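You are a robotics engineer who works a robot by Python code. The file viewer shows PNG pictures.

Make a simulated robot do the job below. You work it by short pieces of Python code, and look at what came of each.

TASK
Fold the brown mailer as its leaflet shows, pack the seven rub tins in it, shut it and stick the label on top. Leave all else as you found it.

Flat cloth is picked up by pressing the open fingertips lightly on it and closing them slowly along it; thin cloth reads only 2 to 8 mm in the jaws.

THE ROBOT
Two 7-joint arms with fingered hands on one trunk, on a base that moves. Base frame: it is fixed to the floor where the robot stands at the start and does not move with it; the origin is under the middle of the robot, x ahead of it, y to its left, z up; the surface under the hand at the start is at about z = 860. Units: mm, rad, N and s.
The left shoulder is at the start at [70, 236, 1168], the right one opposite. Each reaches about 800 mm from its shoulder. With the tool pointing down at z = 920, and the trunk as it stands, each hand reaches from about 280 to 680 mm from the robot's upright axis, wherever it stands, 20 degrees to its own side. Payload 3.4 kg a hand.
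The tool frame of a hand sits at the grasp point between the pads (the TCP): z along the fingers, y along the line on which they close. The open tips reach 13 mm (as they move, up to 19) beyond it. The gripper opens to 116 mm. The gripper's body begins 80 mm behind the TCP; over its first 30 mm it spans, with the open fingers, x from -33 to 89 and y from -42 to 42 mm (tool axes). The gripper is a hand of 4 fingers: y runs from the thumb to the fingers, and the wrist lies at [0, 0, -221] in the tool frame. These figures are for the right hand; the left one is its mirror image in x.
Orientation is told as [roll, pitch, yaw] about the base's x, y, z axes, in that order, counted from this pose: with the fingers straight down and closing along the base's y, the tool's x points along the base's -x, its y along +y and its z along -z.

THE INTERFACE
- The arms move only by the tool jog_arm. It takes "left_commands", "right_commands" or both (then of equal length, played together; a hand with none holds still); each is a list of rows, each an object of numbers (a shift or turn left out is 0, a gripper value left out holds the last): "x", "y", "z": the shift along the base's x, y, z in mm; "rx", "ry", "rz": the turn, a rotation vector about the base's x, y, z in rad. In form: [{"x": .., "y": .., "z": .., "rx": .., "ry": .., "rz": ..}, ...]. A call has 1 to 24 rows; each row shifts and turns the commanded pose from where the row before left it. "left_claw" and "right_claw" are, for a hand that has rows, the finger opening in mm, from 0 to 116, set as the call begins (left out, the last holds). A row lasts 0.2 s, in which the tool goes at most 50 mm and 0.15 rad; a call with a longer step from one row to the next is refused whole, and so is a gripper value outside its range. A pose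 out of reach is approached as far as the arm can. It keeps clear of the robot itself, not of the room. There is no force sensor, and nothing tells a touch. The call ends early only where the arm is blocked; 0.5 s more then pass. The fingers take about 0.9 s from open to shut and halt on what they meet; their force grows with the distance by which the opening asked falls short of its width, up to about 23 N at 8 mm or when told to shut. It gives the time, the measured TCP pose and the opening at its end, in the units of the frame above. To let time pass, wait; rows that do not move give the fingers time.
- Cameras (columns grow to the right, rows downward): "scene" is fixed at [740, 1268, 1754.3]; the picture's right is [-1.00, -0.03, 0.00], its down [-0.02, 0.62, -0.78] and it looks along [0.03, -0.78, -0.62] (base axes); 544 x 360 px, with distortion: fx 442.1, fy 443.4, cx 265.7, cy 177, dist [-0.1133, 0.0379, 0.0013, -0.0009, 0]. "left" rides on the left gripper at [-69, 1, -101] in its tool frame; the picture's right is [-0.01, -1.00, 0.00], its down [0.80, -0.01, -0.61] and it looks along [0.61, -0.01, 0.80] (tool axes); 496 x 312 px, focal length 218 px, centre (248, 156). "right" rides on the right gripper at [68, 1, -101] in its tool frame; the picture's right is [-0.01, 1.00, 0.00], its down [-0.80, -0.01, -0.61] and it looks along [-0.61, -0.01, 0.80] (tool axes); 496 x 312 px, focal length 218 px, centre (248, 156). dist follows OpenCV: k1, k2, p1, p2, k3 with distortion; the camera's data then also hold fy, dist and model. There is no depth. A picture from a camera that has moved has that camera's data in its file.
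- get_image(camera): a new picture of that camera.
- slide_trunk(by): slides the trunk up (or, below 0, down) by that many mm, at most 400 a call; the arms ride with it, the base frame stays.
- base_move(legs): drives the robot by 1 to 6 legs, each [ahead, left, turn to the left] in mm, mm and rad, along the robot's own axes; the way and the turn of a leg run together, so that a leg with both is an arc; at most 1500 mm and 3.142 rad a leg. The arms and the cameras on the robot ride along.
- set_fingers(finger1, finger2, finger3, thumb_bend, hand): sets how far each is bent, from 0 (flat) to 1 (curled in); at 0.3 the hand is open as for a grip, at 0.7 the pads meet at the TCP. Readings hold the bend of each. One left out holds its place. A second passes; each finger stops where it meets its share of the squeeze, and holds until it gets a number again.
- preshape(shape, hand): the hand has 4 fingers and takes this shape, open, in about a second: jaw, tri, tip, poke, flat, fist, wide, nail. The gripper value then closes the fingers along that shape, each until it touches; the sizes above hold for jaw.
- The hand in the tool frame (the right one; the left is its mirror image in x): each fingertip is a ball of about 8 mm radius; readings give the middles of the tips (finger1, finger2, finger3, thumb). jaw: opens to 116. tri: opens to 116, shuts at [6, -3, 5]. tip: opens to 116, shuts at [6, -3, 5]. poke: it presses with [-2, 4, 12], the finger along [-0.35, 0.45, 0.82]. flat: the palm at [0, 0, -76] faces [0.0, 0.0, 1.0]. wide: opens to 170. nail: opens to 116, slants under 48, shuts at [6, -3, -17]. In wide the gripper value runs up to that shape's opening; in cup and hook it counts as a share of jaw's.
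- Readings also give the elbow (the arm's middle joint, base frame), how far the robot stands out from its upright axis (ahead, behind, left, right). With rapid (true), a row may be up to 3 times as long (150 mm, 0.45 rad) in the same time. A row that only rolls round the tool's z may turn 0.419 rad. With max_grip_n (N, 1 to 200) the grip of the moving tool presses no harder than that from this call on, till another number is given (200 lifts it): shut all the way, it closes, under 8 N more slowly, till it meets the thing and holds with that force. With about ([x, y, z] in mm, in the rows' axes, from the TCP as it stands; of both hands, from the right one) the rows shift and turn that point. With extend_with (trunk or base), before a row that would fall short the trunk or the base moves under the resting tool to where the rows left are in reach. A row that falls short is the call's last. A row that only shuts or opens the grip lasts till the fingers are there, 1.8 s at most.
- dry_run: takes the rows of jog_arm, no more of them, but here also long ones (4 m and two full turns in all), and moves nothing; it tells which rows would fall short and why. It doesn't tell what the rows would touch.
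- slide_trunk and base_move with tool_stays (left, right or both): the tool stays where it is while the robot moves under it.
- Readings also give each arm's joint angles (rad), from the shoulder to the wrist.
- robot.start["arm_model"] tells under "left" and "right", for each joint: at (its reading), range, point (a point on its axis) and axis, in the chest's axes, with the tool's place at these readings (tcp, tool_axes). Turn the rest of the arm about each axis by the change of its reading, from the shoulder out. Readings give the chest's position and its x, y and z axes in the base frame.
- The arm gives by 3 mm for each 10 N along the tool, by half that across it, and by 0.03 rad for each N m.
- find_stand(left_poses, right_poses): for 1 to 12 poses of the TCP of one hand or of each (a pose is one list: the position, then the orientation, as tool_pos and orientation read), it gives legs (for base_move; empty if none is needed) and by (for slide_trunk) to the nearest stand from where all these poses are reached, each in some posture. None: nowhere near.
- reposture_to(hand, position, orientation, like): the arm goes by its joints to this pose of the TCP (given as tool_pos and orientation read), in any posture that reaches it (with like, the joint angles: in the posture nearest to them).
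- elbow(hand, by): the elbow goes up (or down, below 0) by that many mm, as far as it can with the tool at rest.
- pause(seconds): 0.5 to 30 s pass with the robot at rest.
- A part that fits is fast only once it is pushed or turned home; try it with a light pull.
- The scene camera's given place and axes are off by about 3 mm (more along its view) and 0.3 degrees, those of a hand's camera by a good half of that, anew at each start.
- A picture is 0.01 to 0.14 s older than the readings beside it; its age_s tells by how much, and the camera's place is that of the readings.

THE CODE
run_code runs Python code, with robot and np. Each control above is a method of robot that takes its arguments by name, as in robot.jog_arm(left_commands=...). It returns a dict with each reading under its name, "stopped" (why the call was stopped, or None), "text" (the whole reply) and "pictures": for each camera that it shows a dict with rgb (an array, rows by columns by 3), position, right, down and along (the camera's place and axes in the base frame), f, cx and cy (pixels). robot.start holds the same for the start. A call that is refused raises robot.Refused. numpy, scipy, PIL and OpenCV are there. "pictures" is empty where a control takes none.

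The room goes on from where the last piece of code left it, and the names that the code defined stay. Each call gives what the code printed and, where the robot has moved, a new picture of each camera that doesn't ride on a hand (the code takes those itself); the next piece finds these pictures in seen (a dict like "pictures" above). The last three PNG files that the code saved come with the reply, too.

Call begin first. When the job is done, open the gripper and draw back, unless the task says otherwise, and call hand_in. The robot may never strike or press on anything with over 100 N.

Request:
begin()

```text
The code runs in /workdir/runs/start0.
t: 0.0
left_tool_pos: [431.9, 259.6, 1048.4]
left_orientation: [0.0, 0.001, -0.002]
left_opening: 115.6
left_shape: jaw
left_bend: [0.3, 0.3, 0.3, 0.3]
left_fingertips: [[-19.0, 66.1, 4.7], [18.5, 66.3, 4.8], [19.3, -65.7, 5.7], [-19.1, -65.9, 5.1]]
left_joint angles: [1.306, 1.005, -0.925, 1.939, -1.557, 2.011, -0.681]
left_elbow: [233.3, 454.6, 1141.5]
right_tool_pos: [465.0, -98.0, 1038.8]
right_orientation: [0.001, 0.0, -0.001]
right_opening: 115.7
right_shape: jaw
right_bend: [0.3, 0.3, 0.3, 0.3]
right_fingertips: [[19.1, 65.6, 5.1], [-19.3, 66.5, 4.9], [-18.6, -66.4, 4.5], [18.7, -65.2, 4.2]]
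right_joint angles: [1.388, 0.475, -1.059, 1.696, -1.693, 2.009, 2.723]
right_elbow: [322.7, -337.1, 1135.7]
trunk travel left (down, up): [-675.0, 265.0]
robot x, y, heading: [0.2, -1.5, -0.005]
stands out: [528.0, 263.0, 531.0, 411.0]
chest position: [3.1, 0.4, 1168.3]
chest axes: [[1.0, 0.0, -0.0029], [0.0, 1.0, -0.0007], [0.0029, 0.0007, 1.0]]
at 0 s; pictures: scene
```

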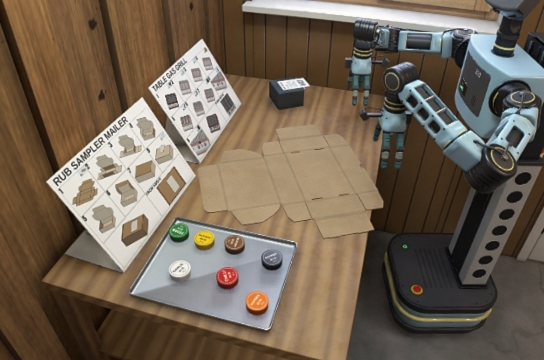

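```python
from PIL import Image
import cv2, json
def save(p,name,s=2):
    im=Image.fromarray(np.asarray(p['rgb']).astype(np.uint8))
    im=im.resize((int(im.width*s),int(im.height*s)),Image.LANCZOS); im.save(name)
def cam(c):
    r=robot.get_image(camera=c)
    return r['pictures'][c]
P={}
for c in ['scene','left','right']:
    P[c]=cam(c); save(P[c],c+'.png',3 if c=='scene' else 2)
    print({k:v for k,v in P[c].items() if k!='rgb'})
print(robot.start.keys())
print(robot.start['arm_model'])
```

```text
{'position': array([ 740. , 1268. , 1754.3]), 'right': array([-0.9995, -0.033 ,  0.    ]), 'down': array([-0.0206,  0.623 , -0.7819]), 'along': array([ 0.0258, -0.7815, -0.6233]), 'f': 442.1, 'cx': 265.7, 'cy': 177.0, 'fy': 443.4, 'dist': array([-0.1133,  0.0379,  0.0013, -0.0009,  0.    ]), 'model': 'radial', 'age_s': 0.103}
{'position': array([ 500.5,  262.3, 1148.7]), 'right': array([ 0.0083, -1.    ,  0.0013]), 'down': array([-0.7943, -0.0058,  0.6075]), 'along': array([-0.6075, -0.006 , -0.7943]), 'f': 218.4, 'cx': 248.0, 'cy': 156.0, 'age_s': 0.027}
{'position': array([ 397.5,  -94.9, 1140.4]), 'right': array([ 8.8e-03,  1.0e+00, -4.0e-04]), 'down': array([ 0.7951, -0.0068,  0.6065]), 'along': array([ 0.6065, -0.0057, -0.7951]), 'f': 218.4, 'cx': 248.0, 'cy': 156.0, 'age_s': 0.052}
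dict_keys(['stopped', 'text', 't', 'left_tool_pos', 'left_orientation', 'left_opening', 'left_shape', 'left_bend', 'left_fingertips', 'left_joint angles', 'left_elbow', 'right_tool_pos', 'right_orientation', 'right_opening', 'right_shape', 'right_bend', 'right_fingertips', 'right_joint angles', 'right_elbow', 'trunk travel left (down, up)', 'robot x, y, heading', 'stands out', 'chest position', 'chest axes', 'pictures', 'arm_model'])
{'left': {'at': [1.30481, 1.00548, -0.92572, 1.93924, -1.55736, 2.0101, -0.68068], 'range': [[-1.15192, 2.96706], [-0.40143, 2.56563], [-2.56563, 2.56563], [0.03491, 2.51327], [-2.86234, 2.86234], [-2.00713, 2.00713], [-3.00197, 3.00197]], 'point': [[66.6, 168.4, 0.4], [66.6, 235.3, 0.4], [109.0, 304.6, -10.9], [231.2, 454.0, -25.9], [308.5, 403.9, 16.1], [425.6, 258.6, 104.4], [425.9, 258.7, 49.4]], 'axis': [[0.0, -1.0, -0.0007], [0.2601, -0.0006, 0.9656], [-0.5172, -0.8445, 0.1388], [0.2825, -0.3215, -0.9038], [-0.5675, 0.7036, -0.4276], [0.7772, 0.6293, 0.0042], [-0.0049, -0.0007, 1.0]], 'slides': [False, False, False, False, False, False, False], 'tcp': [426.7, 258.8, -117.1], 'tool_axes': [[-1.0, 0.0, -0.0049], [0.0, 1.0, 0.0007], [0.0049, 0.0007, -1.0]]}, 'right': {'at': [1.38789, 0.4749, -1.05959, 1.69698, -1.69367, 2.00975, 2.72289], 'range': [[-1.15192, 2.96706], [-0.40143, 2.56563], [-2.56563, 2.56563], [0.03491, 2.51327], [-2.86234, 2.86234], [-2.00713, 2.00713], [-3.00197, 3.00197]], 'point': [[66.6, -169.9, 0.2], [66.6, -236.8, 0.1], [138.4, -274.4, -13.0], [319.7, -339.6, -31.7], [381.8, -269.5, 6.7], [457.4, -98.9, 94.9], [457.6, -98.9, 39.9]], 'axis': [[0.0, -1.0, -0.0007], [-0.179, 0.0006, -0.9839], [0.875, -0.4571, -0.1595], [-0.0639, -0.4357, 0.8978], [0.366, 0.8268, 0.4272], [-0.9136, 0.4066, -0.0043], [0.005, 0.0006, -1.0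]], 'slides': [False, False, False, False, False, False, False], 'tcp': [458.5, -98.8, -126.5], 'tool_axes': [[-1.0, 0.0001, -0.005], [0.0001, 1.0, 0.0006], [0.005, 0.0006, -1.0]]}}
at 0 s; pictures: scene.png, left.png, right.png
```

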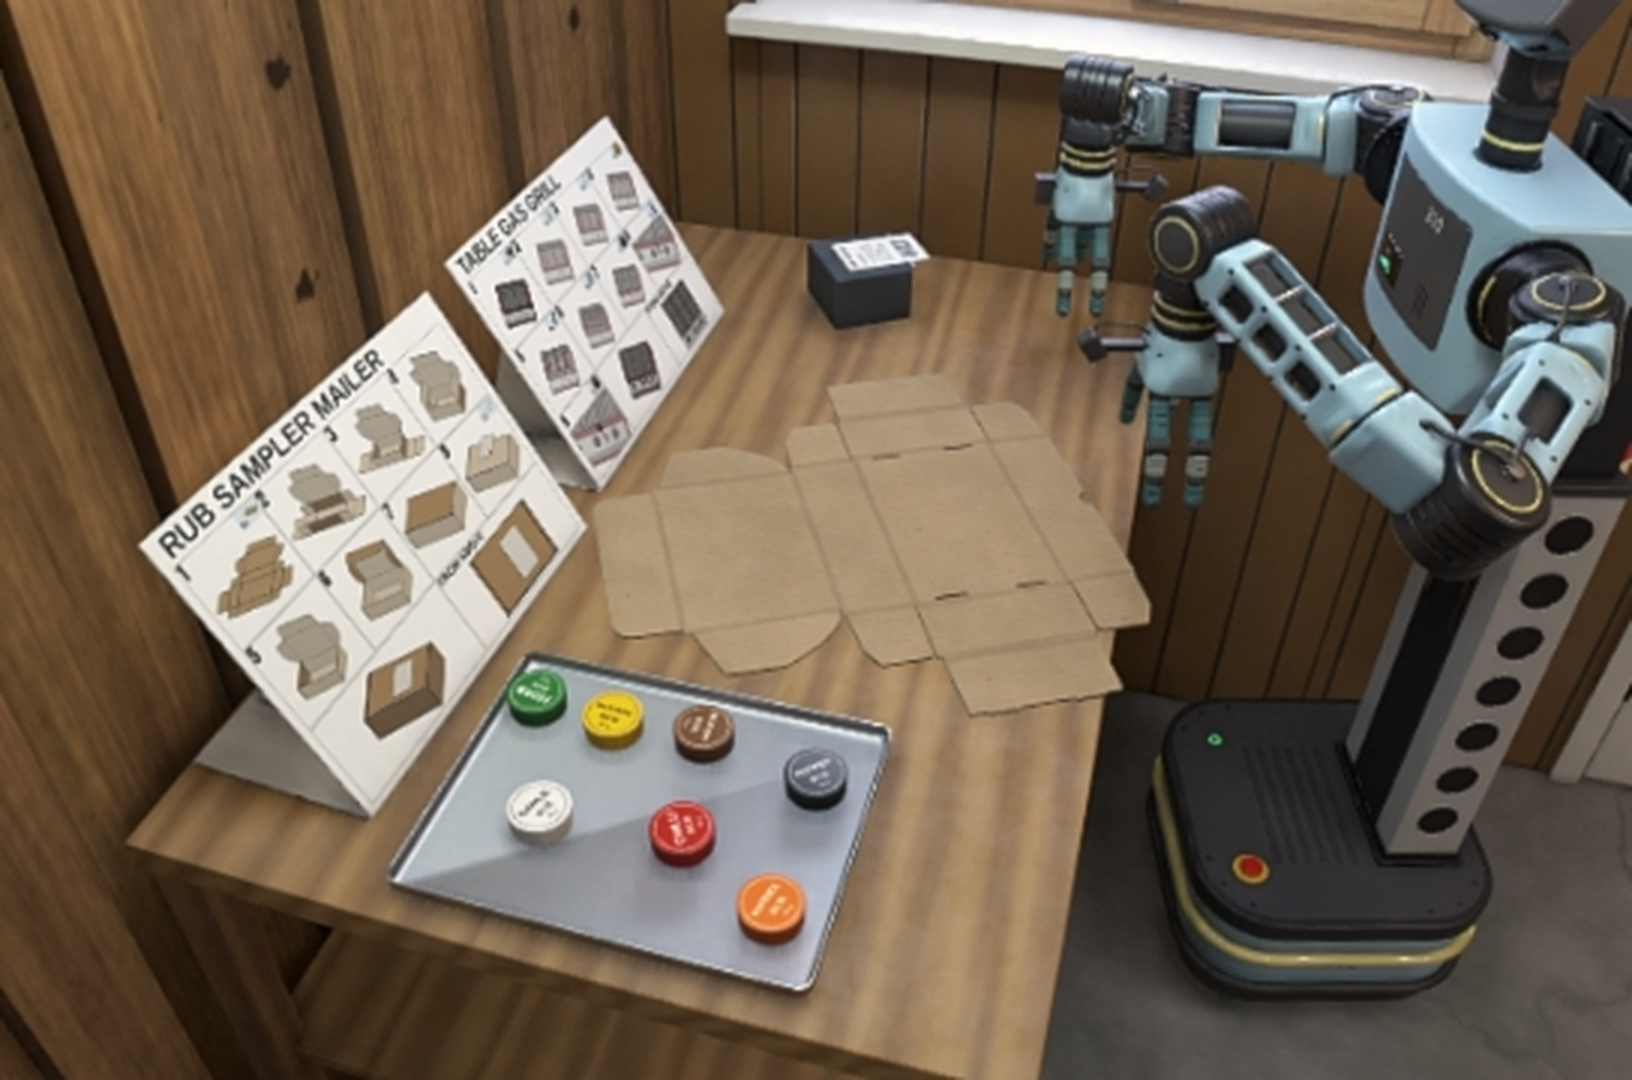

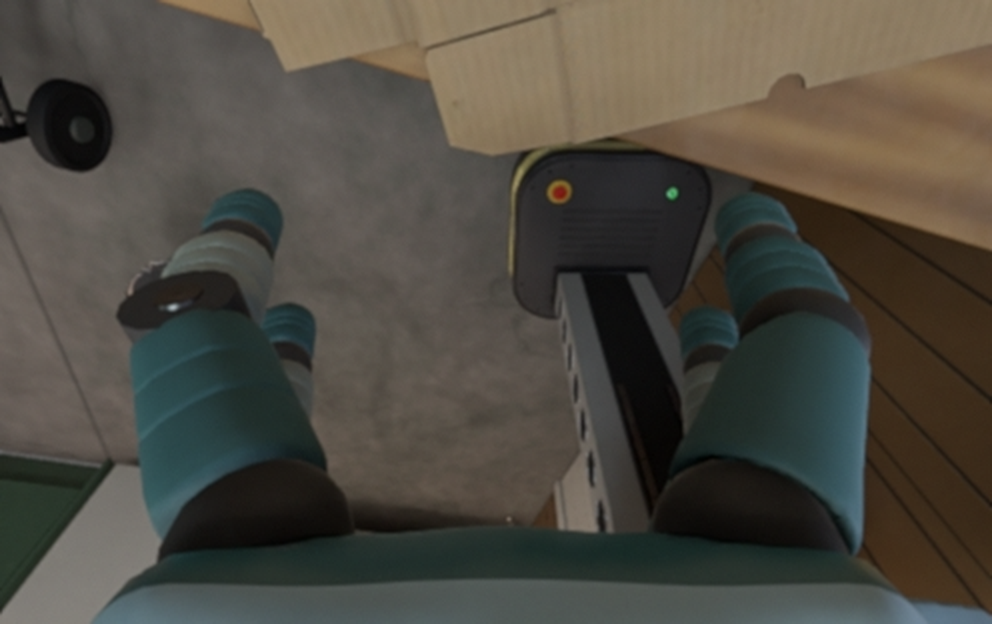

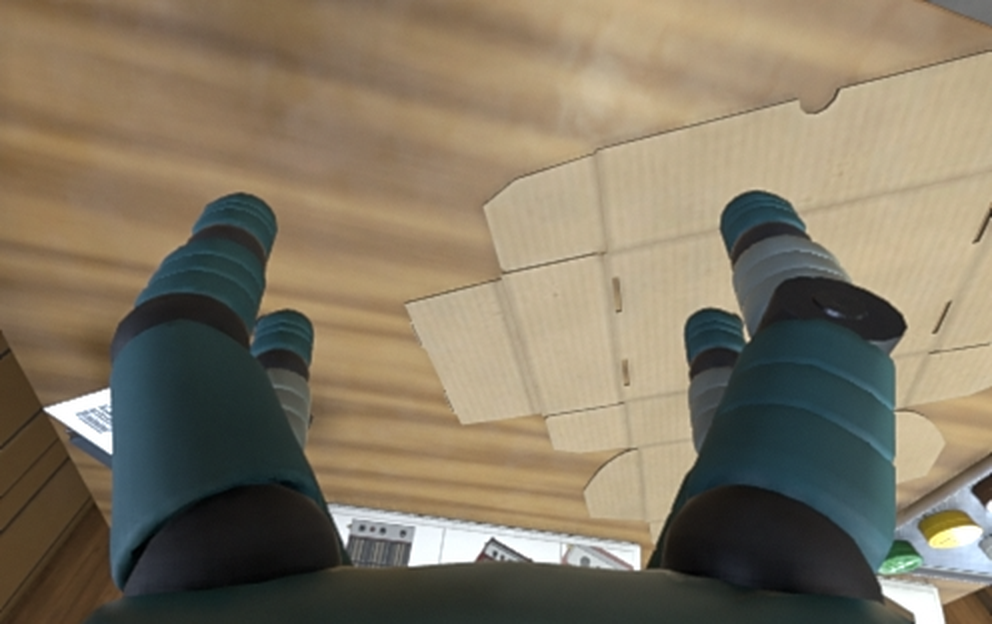

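```python
from scipy.spatial.transform import Rotation as Rot
np.set_printoptions(precision=1,suppress=True,linewidth=150)
def ray(p,u,v):
    fx=p['f']; fy=p.get('fy',fx)
    if 'dist' in p:
        K=np.array([[fx,0,p['cx']],[0,fy,p['cy']],[0,0,1]])
        x,y=cv2.undistortPoints(np.array([[[u,v]]],float),K,np.array(p['dist']))[0,0]
    else:
        x=(u-p['cx'])/fx; y=(v-p['cy'])/fy
    d=np.array(p['along'])+x*np.array(p['right'])+y*np.array(p['down'])
    return np.array(p['position'],float),d/np.linalg.norm(d)
def bp(p,u,v,z=860,s=1):
    if s!=1: u=(u+.5)/s-.5; v=(v+.5)/s-.5
    o,d=ray(p,u,v); return o+d*(z-o[2])/d[2]
def proj(p,X):
    X=np.atleast_2d(np.array(X,float))-np.array(p['position'])
    c=np.stack([X@np.array(p['right']),X@np.array(p['down']),X@np.array(p['along'])],1)
    x=c[:,0]/c[:,2]; y=c[:,1]/c[:,2]
    if 'dist' in p:
        k1,k2,p1,p2,k3=p['dist']; r2=x*x+y*y; f=1+k1*r2+k2*r2*r2+k3*r2**3
        x,y=x*f+2*p1*x*y+p2*(r2+2*x*x), y*f+p1*(r2+2*y*y)+2*p2*x*y
    return np.stack([p['cx']+p['f']*x,p['cy']+p.get('fy',p['f'])*y],1)
def tri(obs):
    A=np.zeros((3,3)); b=np.zeros(3)
    rs=[ray(*o) for o in obs]
    for o,d in rs:
        M=np.eye(3)-np.outer(d,d); A+=M; b+=M@o
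    X=np.linalg.solve(A,b)
    return X,[round(float(np.linalg.norm(np.cross(X-o,d))),1) for o,d in rs]
S0=P['scene']
for n,(u,v) in dict(leafL=(368,815),leafR=(585,530),leaf2L=(597,490),leaf2R=(724,312),tabl=(128,843),tabr=(1043,1078),tabr2=(1145,285),
   b1=(917,600),b2=(1070,582),b3=(987,440),b4=(868,458),lid1=(683,630),lid2=(652,494),tuck1=(612,635),tuck2=(595,505),f1=(1150,622),f2=(1020,403),
   tr1=(388,880),tr2=(810,990),tr3=(890,730),tr4=(528,655),blk=(838,328),blk2=(910,318)).items():
    print(n,bp(S0,u,v,860,3))
def ortho(p,x0,x1,y0,y1,z=860,res=1.0):
    # picture: up=+x, left=+y
    xs=np.arange(x1,x0,-res); ys=np.arange(y1,y0,-res)
    Y,X=np.meshgrid(ys,xs)
    uv=proj(p,np.stack([X.ravel(),Y.ravel(),np.full(X.size,z)],1)).astype(np.float32)
    return cv2.remap(np.asarray(p['rgb']).astype(np.uint8),uv[:,0].reshape(X.shape),uv[:,1].reshape(X.shape),cv2.INTER_CUBIC)
Image.fromarray(ortho(S0,250,1250,-600,800)).save('o.png')
```

```text
leafL [1135.6  549.8  860. ]
leafR [1008.6  150.8  860. ]
leaf2L [1006.5   78.3  860. ]
leaf2R [ 894.5 -332.4  860. ]
tabl [1337.2  591.4  860. ]
tabr [578.6 772.9 860. ]
tabr2 [ 298.3 -436.4  860. ]
b1 [652.4 253.3 860. ]
b2 [492.1 220.3 860. ]
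b3 [558.3 -35.6 860. ]
b4 [700.2   6.3 860. ]
lid1 [885.9 305.8 860. ]
lid2 [943.3  83.8 860. ]
tuck1 [955.4 315.4 860. ]
tuck2 [1004.5  106.1  860. ]
f1 [418.5 279.5 860. ]
f2 [ 510.7 -117.9  860. ]
tr1 [1099.9  616.5  860. ]
tr2 [749.4 704.2 860. ]
tr3 [683.5 433.1 860. ]
tr4 [1033.5  346.7  860. ]
blk [ 737.8 -293.8  860. ]
blk2 [ 640.  -324.7  860. ]
at 0 s; pictures: o.png
```

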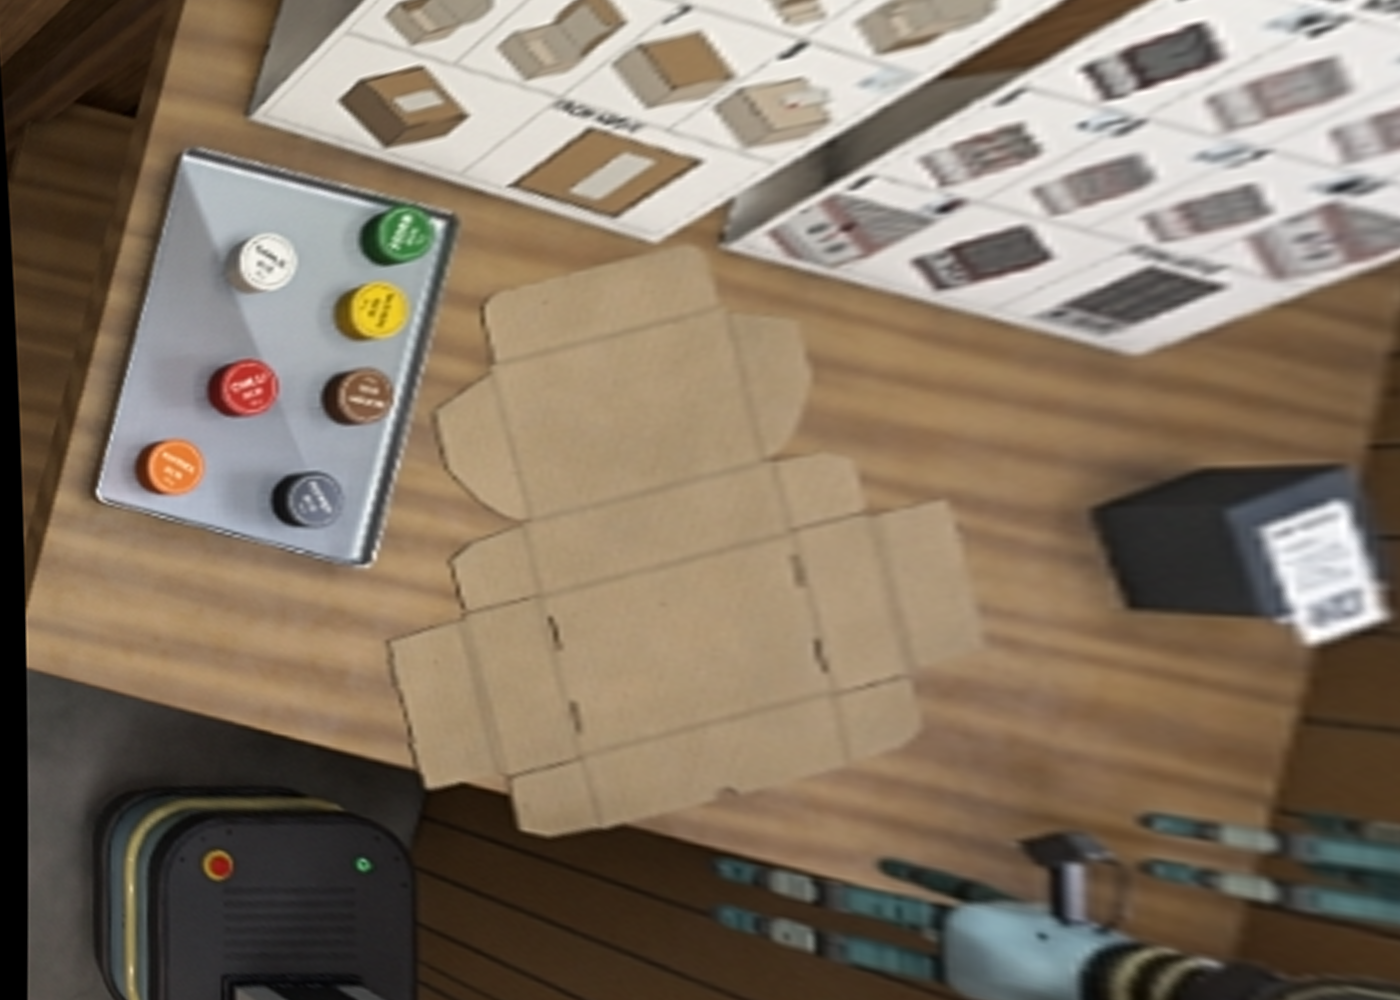

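```python
R0=np.diag([-1.,1,-1])
def o2R(o): return Rot.from_euler('xyz',o).as_matrix()@R0
def R2o(R): return Rot.from_matrix(R@R0.T).as_euler('xyz')
def Rz(d): return Rot.from_euler('z',d,degrees=True).as_matrix()
def Ry(d): return Rot.from_euler('y',d,degrees=True).as_matrix()
def Rx(d): return Rot.from_euler('x',d,degrees=True).as_matrix()
ST=dict(robot.start)
def upd(r):
    for k,v in r.items():
        if k not in('pictures',): ST[k]=v
    if r.get('stopped'): print('STOPPED:',r['stopped'])
    return r
def pose(h): return np.array(ST[h+'_tool_pos'],float),o2R(ST[h+'_orientation'])
def state():
    for h in('left','right'):
        print(h,np.array(ST[h+'_tool_pos']),np.degrees(ST[h+'_orientation']),'open',ST[h+'_opening'],'q',np.round(ST[h+'_joint angles'],2).tolist(),'elb',ST[h+'_elbow'])
    print('t',ST['t'],'base',ST['robot x, y, heading'],'chest',ST['chest position'])
def mkrows(p0,Ra,p1,Rb,n):
    dv=(np.array(p1,float)-p0)/n; rv=Rot.from_matrix(Rb@Ra.T).as_rotvec()/n
    return [dict(x=float(dv[0]),y=float(dv[1]),z=float(dv[2]),rx=float(rv[0]),ry=float(rv[1]),rz=float(rv[2])) for i in range(n)]
def nrows(p0,Ra,p1,Rb,step,rstep):
    return max(1,int(np.ceil(np.linalg.norm(np.array(p1)-p0)/step)),int(np.ceil(Rot.from_matrix(Rb@Ra.T).magnitude()/rstep)))
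def dry(h,p,R):
    p0,Ra=pose(h); n=min(24,nrows(p0,Ra,p,R,45,.14))
    r=robot.dry_run(**{h+'_commands':mkrows(p0,Ra,p,R,n)}); return r['text']
Rl=Rz(-15)@Ry(-88)@R0
print(dry('left',[800,400,1090],Rl))
print(dry('left',[840,400,1090],Rl))
```

```text
every row is in reach
left fingertips at the last pose, as now bent (base frame): [[823.0, 462.0, 1110.0], [821.0, 462.0, 1072.0], [787.0, 335.0, 1072.0], [788.0, 335.0, 1110.0]]
left hand would fall short: row 12 (row 12: joint 7 at its end (1 is at the shoulder); short by 21.0 mm and 0.07 rad; no clear posture reaches the last pose from here; it does with the base 100.0 mm ahead and 0.0 to the left; with extend_with the robot looks for a place from which the rows are in reach)
left fingertips at the last pose, as now bent (base frame): [[862.0, 462.0, 1110.0], [861.0, 462.0, 1072.0], [827.0, 335.0, 1072.0], [828.0, 335.0, 1110.0]]
at 0 s; pictures: scene
```

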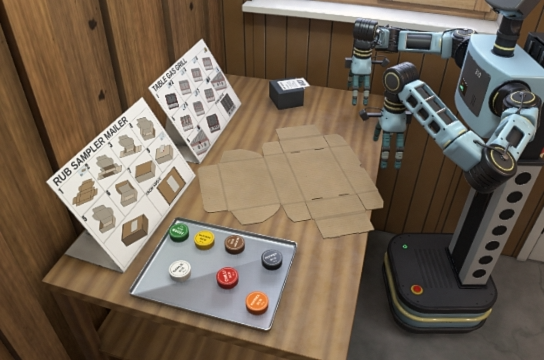

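```python
CMD={h:pose(h) for h in('left','right')}
def sync(h=None):
    for k in ([h] if h else ['left','right']): CMD[k]=pose(k)
def path(L=None,Rr=None,step=40,rstep=.13,lc=None,rc=None,n=None,**kw):
    """L,Rr: lists of (p,R) waypoints (same length if both); p or R may be None"""
    W={'left':L,'right':Rr}; hs=[h for h in W if W[h] is not None]
    rows={h:[] for h in hs}; cur={h:CMD[h] for h in hs}; poses={h:[] for h in hs}
    for i in range(len(W[hs[0]])):
        tg={}
        for h in hs:
            p,R=W[h][i]
            tg[h]=(cur[h][0] if p is None else np.array(p,float),cur[h][1] if R is None else R)
        m=n or max(nrows(*cur[h],*tg[h],step,rstep) for h in hs)
        for h in hs:
            rows[h]+=mkrows(*cur[h],*tg[h],m); cur[h]=tg[h]
    N=len(rows[hs[0]]); r=None
    for a in range(0,N,24):
        args={h+'_commands':rows[h][a:a+24] for h in hs}
        if a==0:
            if lc is not None: args['left_claw']=lc
            if rc is not None: args['right_claw']=rc
        r=upd(robot.jog_arm(**args,**kw))
        if r.get('stopped') or 'short' in r['text']:
            print(r['text'][:600]); 
            for h in hs: sync(h)
            return r
    for h in hs:
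        CMD[h]=cur[h]
        p,R=pose(h); e=p-cur[h][0]; a=Rot.from_matrix(R@cur[h][1].T).magnitude()
        if np.linalg.norm(e)>2.5 or a>.025: print(h,'err',e,round(a,3))
    return r
def go(h,p=None,R=None,claw=None,**kw):
    return path(L=[(p,R)],lc=claw,**kw) if h=='left' else path(Rr=[(p,R)],rc=claw,**kw)
r=go('left',[800,400,1090],Rl); print(r['text'])
p=cam('left'); save(p,'l.png',3)
```

```text
left err [ 0.3  2.6 -1.8] 0.004
t: 3.1
left_tool_pos: [800.3, 402.6, 1088.2]
left_orientation: [-0.012, -1.535, -0.254]
left_opening: 115.6
left_shape: jaw
left_bend: [0.3, 0.3, 0.3, 0.3]
left_fingertips: [[-19.0, 66.1, 4.7], [18.5, 66.3, 4.8], [19.3, -65.7, 5.7], [-19.1, -65.9, 5.1]]
left_joint angles: [1.086, 0.574, -0.424, 0.651, -1.204, 0.513, -2.847]
left_elbow: [289.3, 374.6, 1086.7]
right_tool_pos: [463.2, -96.5, 1040.5]
right_orientation: [-0.001, 0.0, -0.001]
right_opening: 115.7
right_shape: jaw
right_bend: [0.3, 0.3, 0.3, 0.3]
right_fingertips: [[19.1, 65.6, 5.1], [-19.3, 66.5, 4.9], [-18.6, -66.4, 4.5], [18.7, -65.2, 4.2]]
right_joint angles: [1.379, 0.48, -1.063, 1.707, -1.698, 2.004, 2.726]
right_elbow: [322.6, -338.4, 1137.9]
left joints allow a turn about the tool's z of: [0.175, -6.283]
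trunk travel left (down, up): [-675.0, 265.0]
robot x, y, heading: [0.2, -1.5, -0.005]
stands out: [831.0, 263.0, 513.0, 412.0]
chest position: [4.0, -0.2, 1173.7]
chest axes: [[1.0, 0.0, -0.003], [0.0, 1.0, -0.0009], [0.003, 0.0009, 1.0]]
at 3 s; pictures: scene, l.png
```

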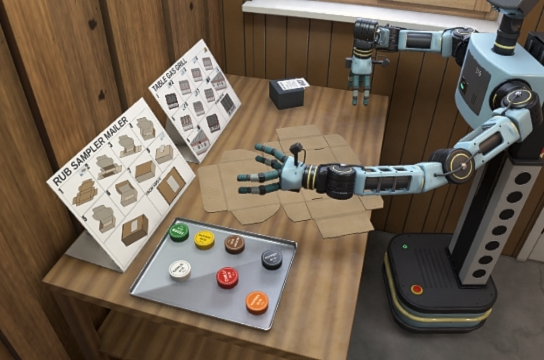

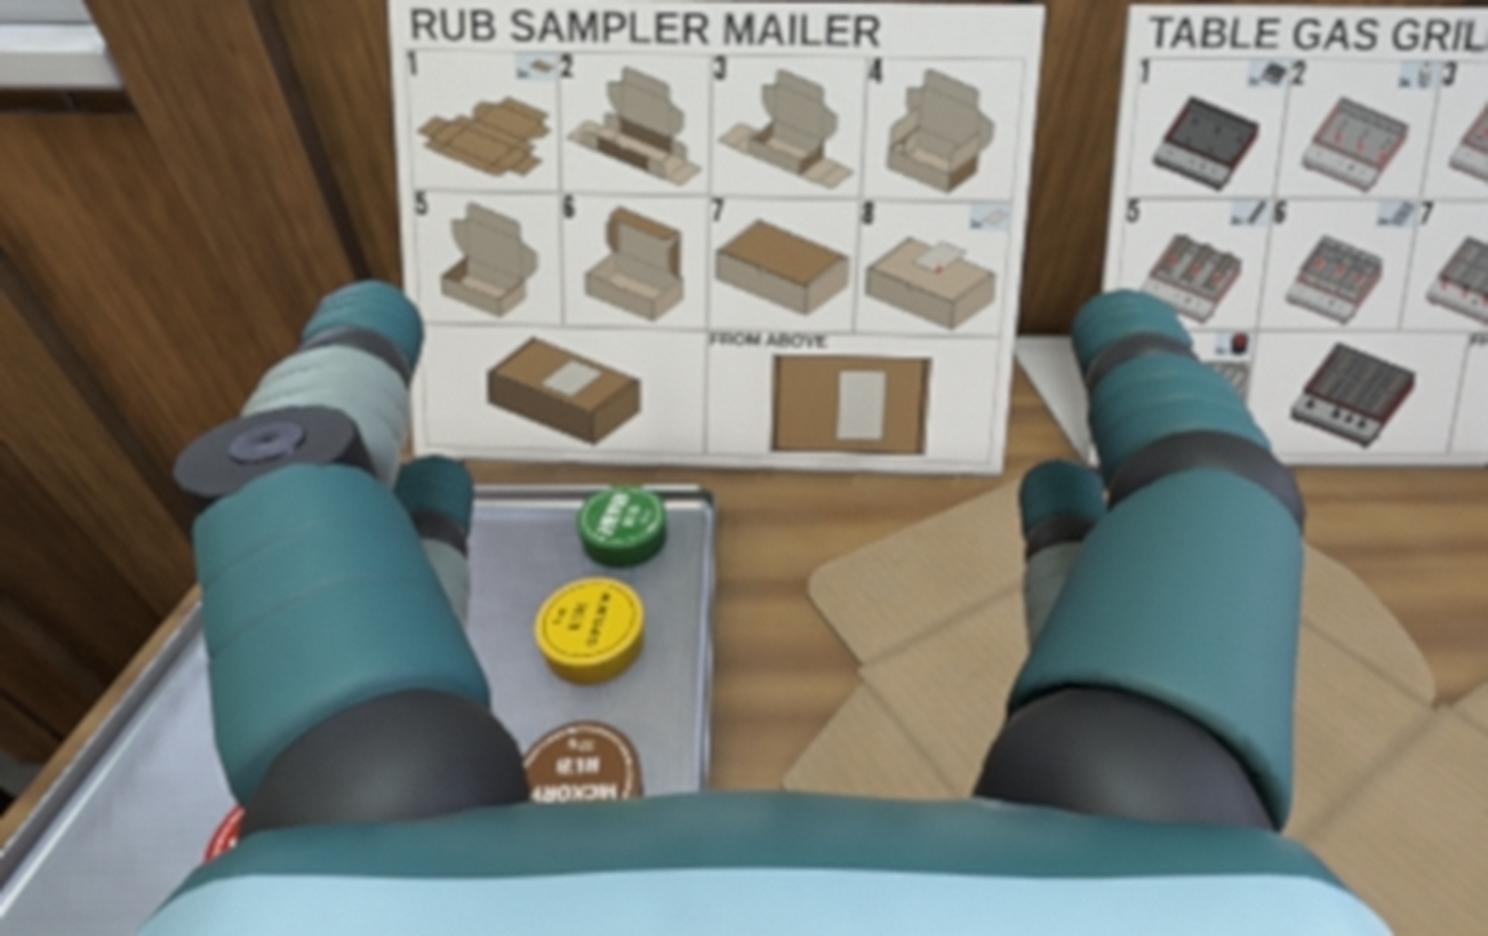

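```python
def S(u,v,s): return ((u+.5)/s-.5,(v+.5)/s-.5)
print(tri([(P['left'],*S(560,191,2)),(S0,*S(1250,868,3))]))
print(tri([(P['left'],*S(672,193,2)),(S0,*S(1215,739,3))]))
for z in (250,200,150):
    print(z,bp(P['left'],610,143,z,2),bp(P['left'],508,230,z,2),bp(S0,1150,800,z,3))
# table edge
print(bp(P['left'],160,0,860,2),bp(P['left'],420,78,860,2),bp(P['left'],640,130,860,2),bp(P['left'],990,248,860,2))
print(tri([(P['left'],*S(788,74,2)),(P['right'],*S(820,113,2))]))
print(tri([(P['left'],*S(788,74,2)),(P['right'],*S(820,113,2)),(S0,*S(1081,495,3))]))
```

```text
(array([147.9, 124.9, 264.6]), [1.1, 1.1])
(array([ 151.2, -106.5,  276.1]), [2.2, 2.2])
250 [241.2  32.2 250. ] [ 48.4 231.4 250. ] [265.2  -7.  250. ]
200 [226.8  19.4 200. ] [ 23.3 229.7 200. ] [249.5 -49.4 200. ]
150 [212.3   6.6 150. ] [ -1.9 228.  150. ] [233.7 -91.7 150. ]
[489.8 442.7 860. ] [453.5 306.7 860. ] [425.3 170.8 860. ] [ 343.2 -109.   860. ]
(array([459.8,  93.9, 866.7]), [1.5, 1.5])
(array([461.3,  91.8, 871.5]), [5.3, 1.7, 5.6])
at 3 s; pictures: none, as the robot has not moved
```

```python
r=upd(robot.base_move(legs=[[0,0,-0.222],[60,240,0]])); sync(); state(); print(ST['stands out'])
p=cam('left'); save(p,'l.png',3)
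p2=cam('right'); save(p2,'r.png',2)
```

```text
STOPPED: stopped in leg 1: the robot was blocked (the scanner: something stands in an arm's way); the commanded pose is now the measured one
left [ 835.1  324.6 1086.6] [ -1.4 -87.9 -19.1] open 115.6 q [1.09, 0.57, -0.42, 0.65, -1.21, 0.51, -2.85] elb [324.9, 343.6, 1087.2]
right [ 453.8 -140.5 1039.7] [-0.1  0.1 -5.5] open 115.7 q [1.38, 0.48, -1.06, 1.7, -1.7, 2.0, 2.72] elb [291.3, -368.9, 1137.9]
t 6.1 base [0.7, 1.2, -0.097] chest [4.2, 0.0, 1172.4]
[832.0, 263.0, 512.0, 412.0]
at 6 s; pictures: scene, l.png, r.png
```

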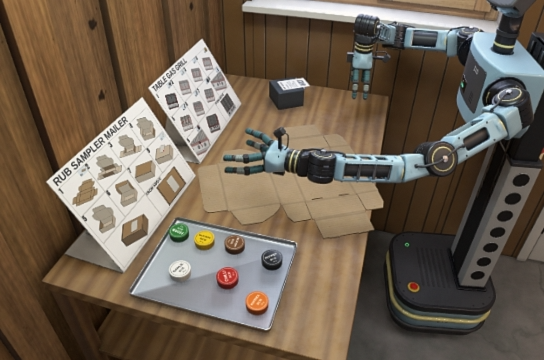

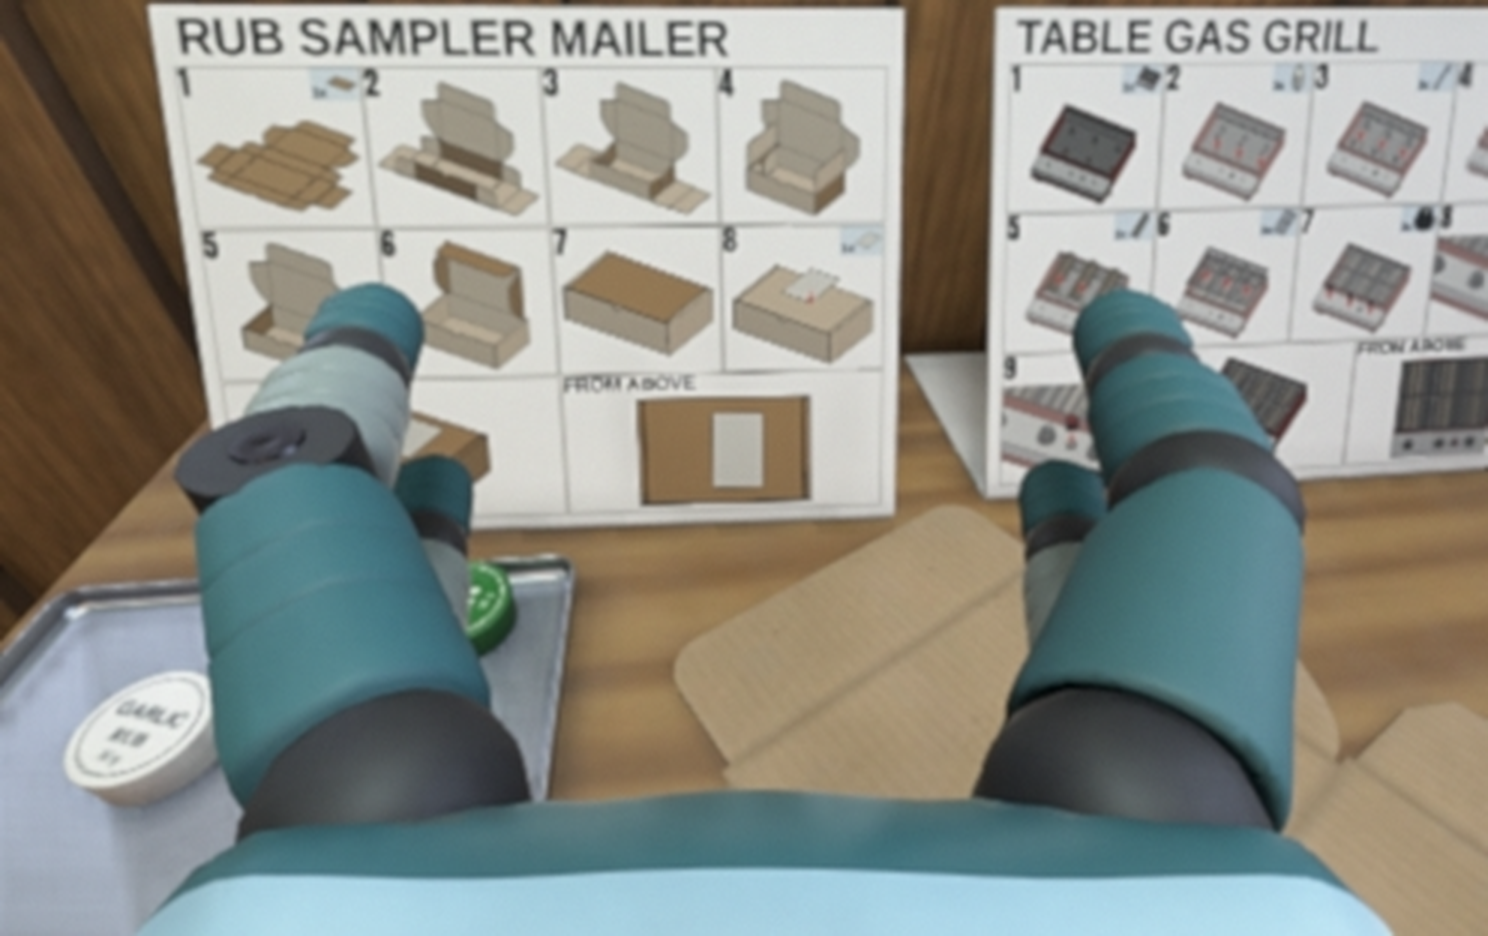

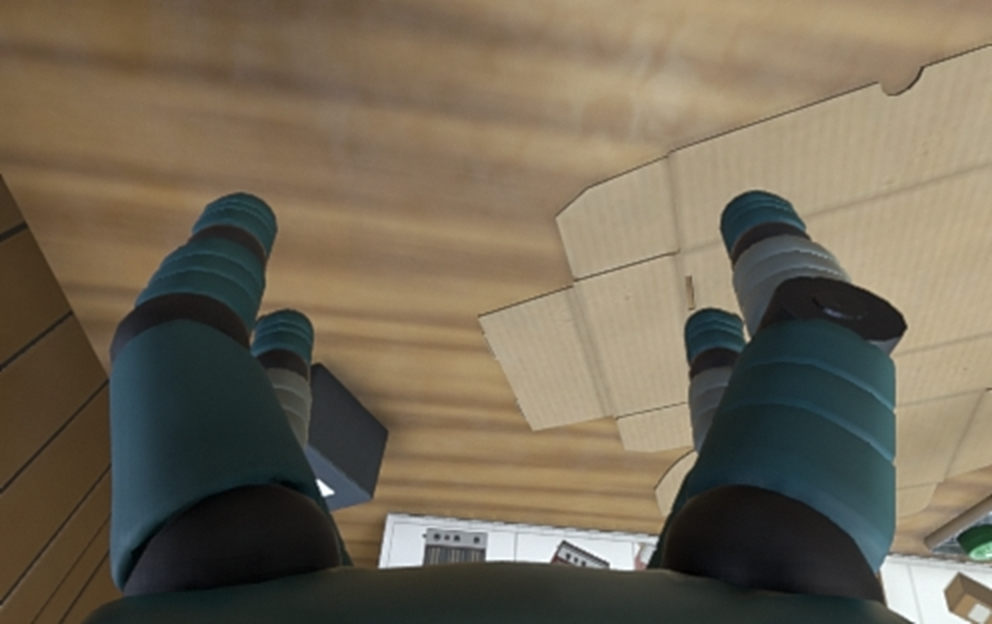

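```python
r=upd(robot.base_move(legs=[[38,226,0],[0,0,-0.127],[50,0,0]])); sync(); state(); print(ST['stands out'])
p=cam('left'); save(p,'l.png',3)
p2=cam('right'); save(p2,'r.png',2)
```

```text
left [ 979.3  424.5 1086.5] [ -2.1 -87.9 -25.8] open 115.6 q [1.09, 0.57, -0.42, 0.65, -1.2, 0.51, -2.85] elb [470.8, 507.9, 1084.6]
right [ 540.2   10.7 1039.7] [ -0.1   0.1 -12.7] open 115.7 q [1.38, 0.48, -1.06, 1.7, -1.7, 2.0, 2.72] elb [347.3, -194.9, 1138.7]
t 10.1 base [109.8, 207.0, -0.218] chest [112.5, 207.4, 1173.3]
[833.0, 263.0, 512.0, 412.0]
at 10 s; pictures: scene, l.png, r.png
```

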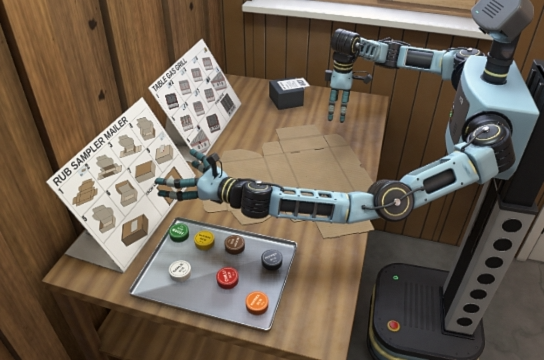

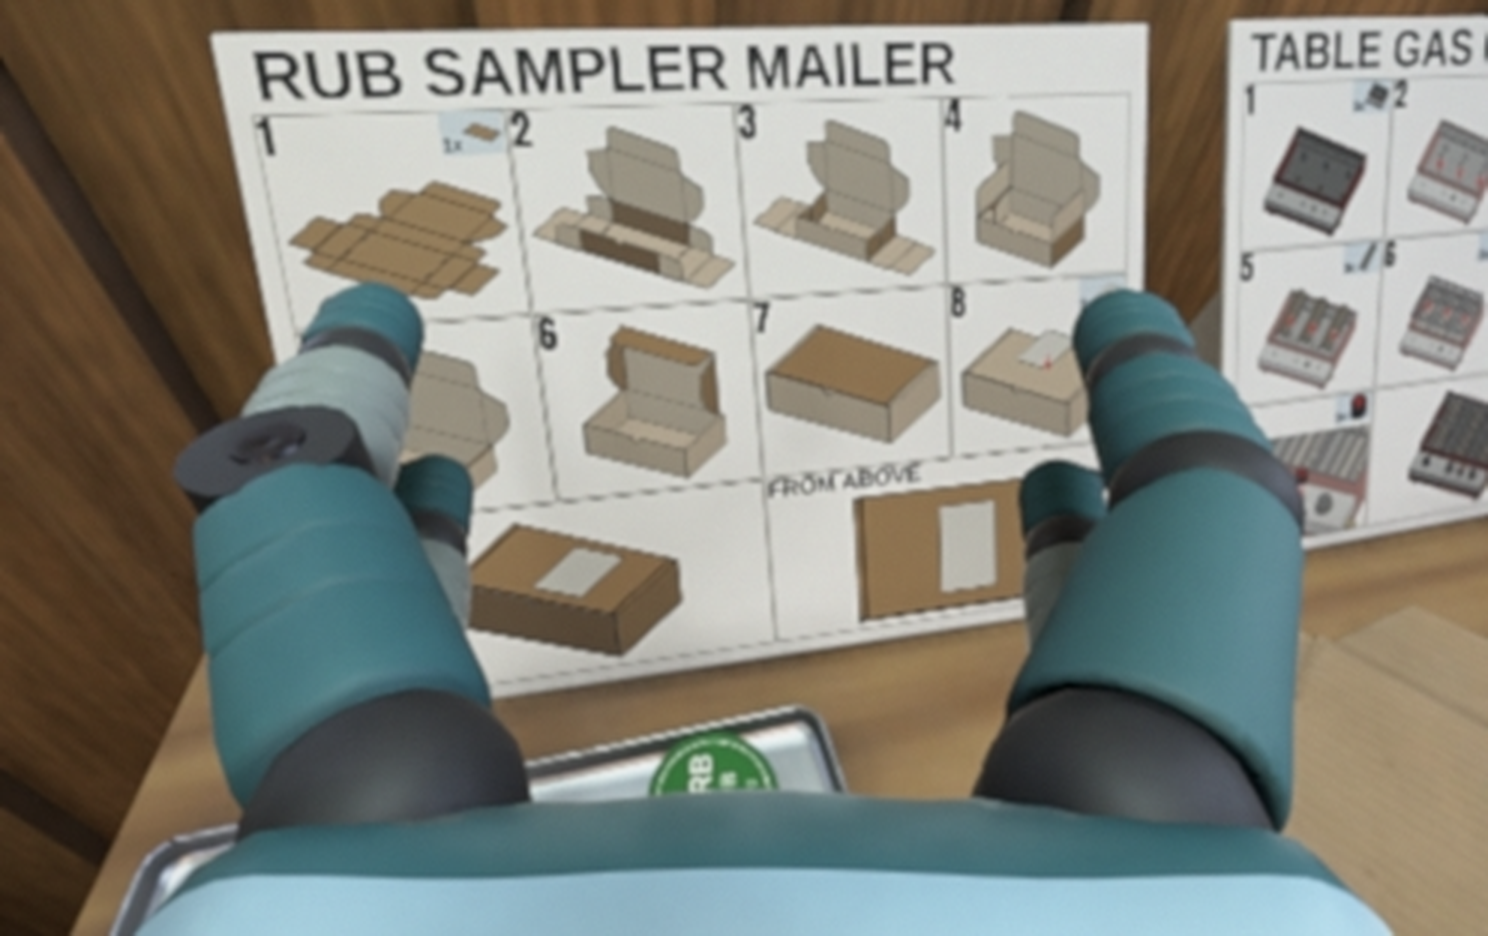

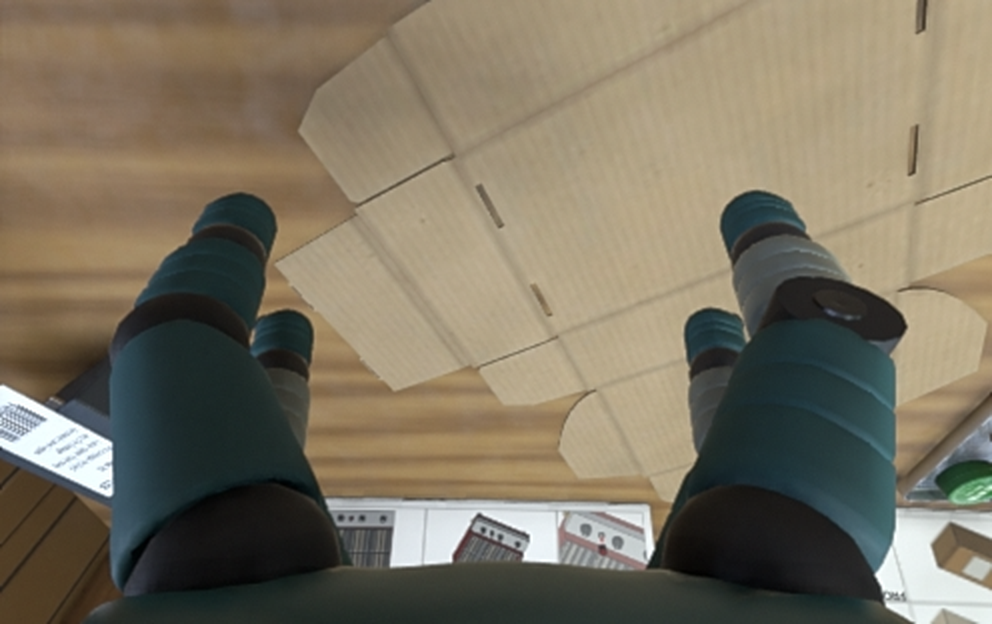

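```python
pA=p
go('left',[945,330,1060],Rz(-17)@Ry(-92)@R0)
pB=cam('left'); save(pB,'l.png',3)
im=Image.fromarray(pA['rgb']).crop((80,25,390,170)).resize((1550,725),Image.BICUBIC); im.save('z.png')
```

```text
at 11 s; pictures: scene, l.png, z.png
```

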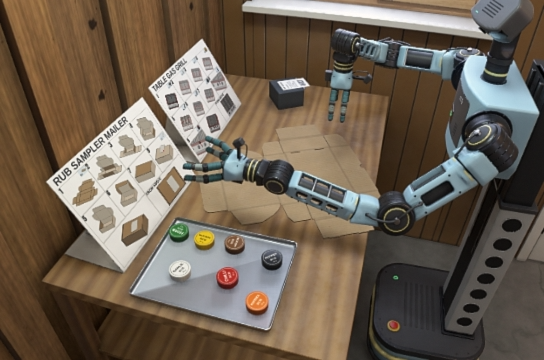

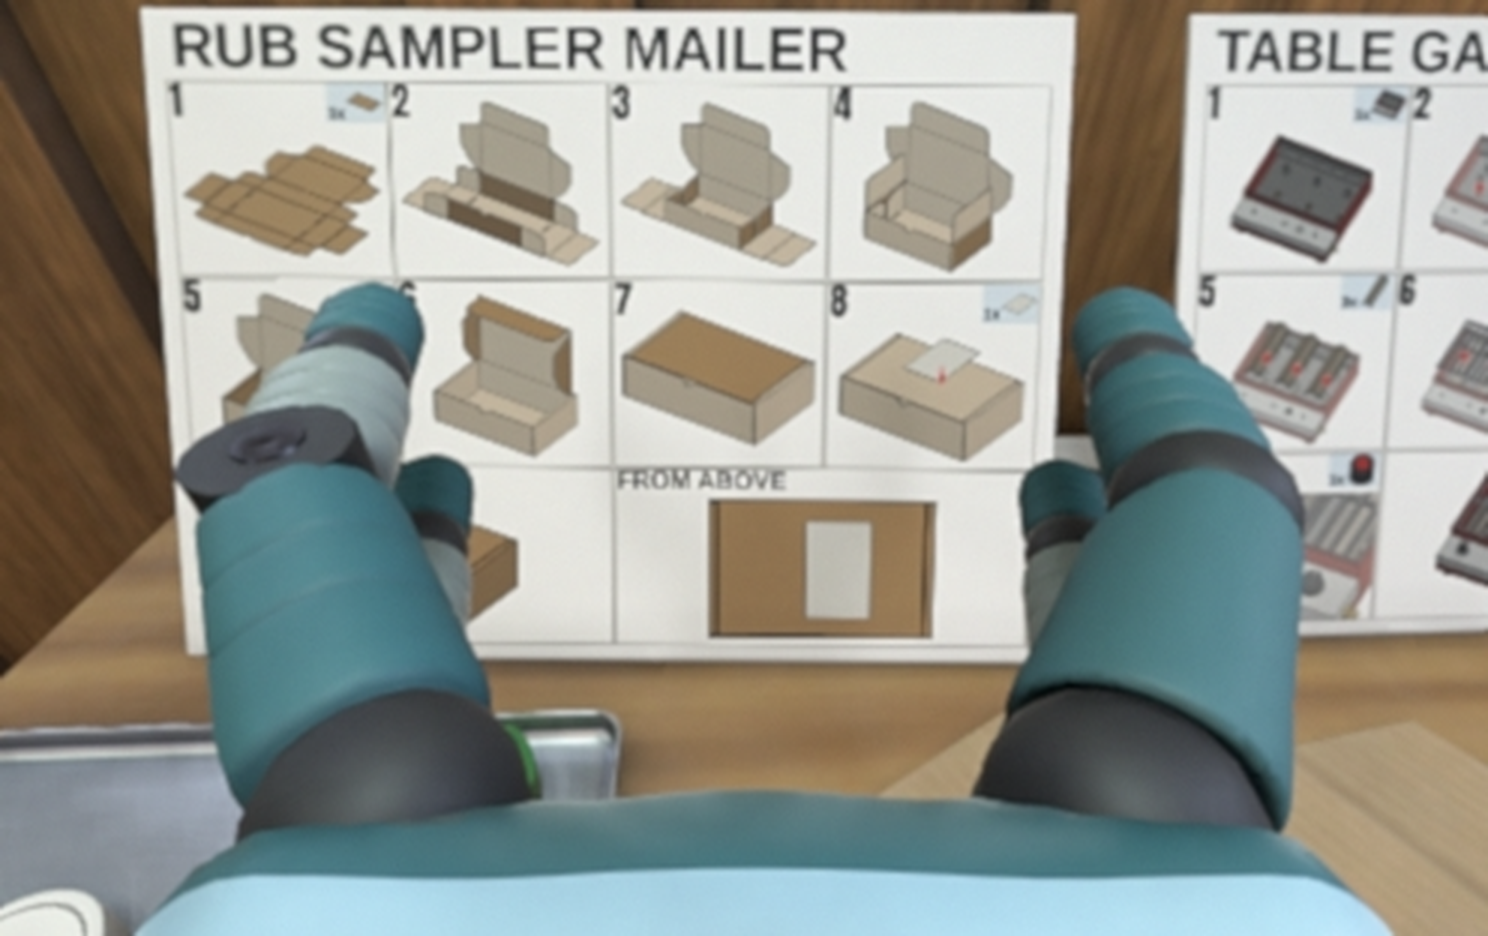

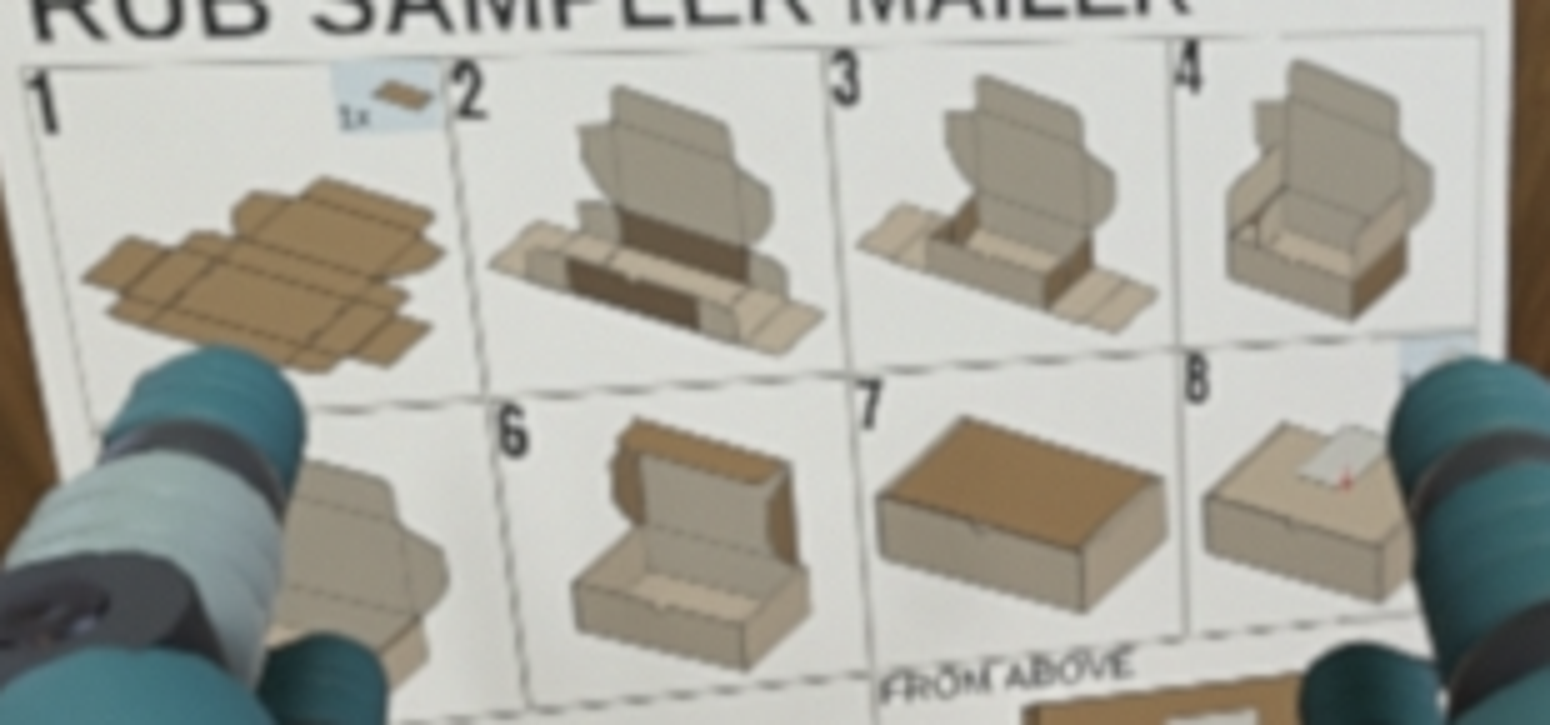

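```python
HD=-12.5
go('left',[800,380,1120],Rz(-12.5)@Ry(-70)@R0)
go('left',[680,300,1120],Rz(-12.5)@Ry(-10)@R0)
pL1=cam('left'); save(pL1,'l.png',3)
go('right',[600,20,1120],Rz(-12.5)@Ry(0)@R0)
pR1=cam('right'); save(pR1,'r.png',3)
state()
```

```text
left err [-2.7  3.1  3.7] 0.005
left err [-1.4 -0.3  3.9] 0.003
left [ 678.7  299.6 1124.1] [ -0.1 -10.  -12.5] open 115.6 q [1.53, 0.66, -0.97, 1.53, -1.78, 2.02, -0.8] elb [488.9, 516.9, 1181.4]
right [ 599.3   20.6 1118.7] [ -0.1   0.1 -12.7] open 115.7 q [1.77, 0.31, -1.31, 1.24, -1.49, 1.93, 2.54] elb [368.7, -150.2, 1234.4]
t 18.2 base [109.8, 207.0, -0.218] chest [112.5, 208.7, 1173.4]
at 18 s; pictures: scene, l.png, r.png
```

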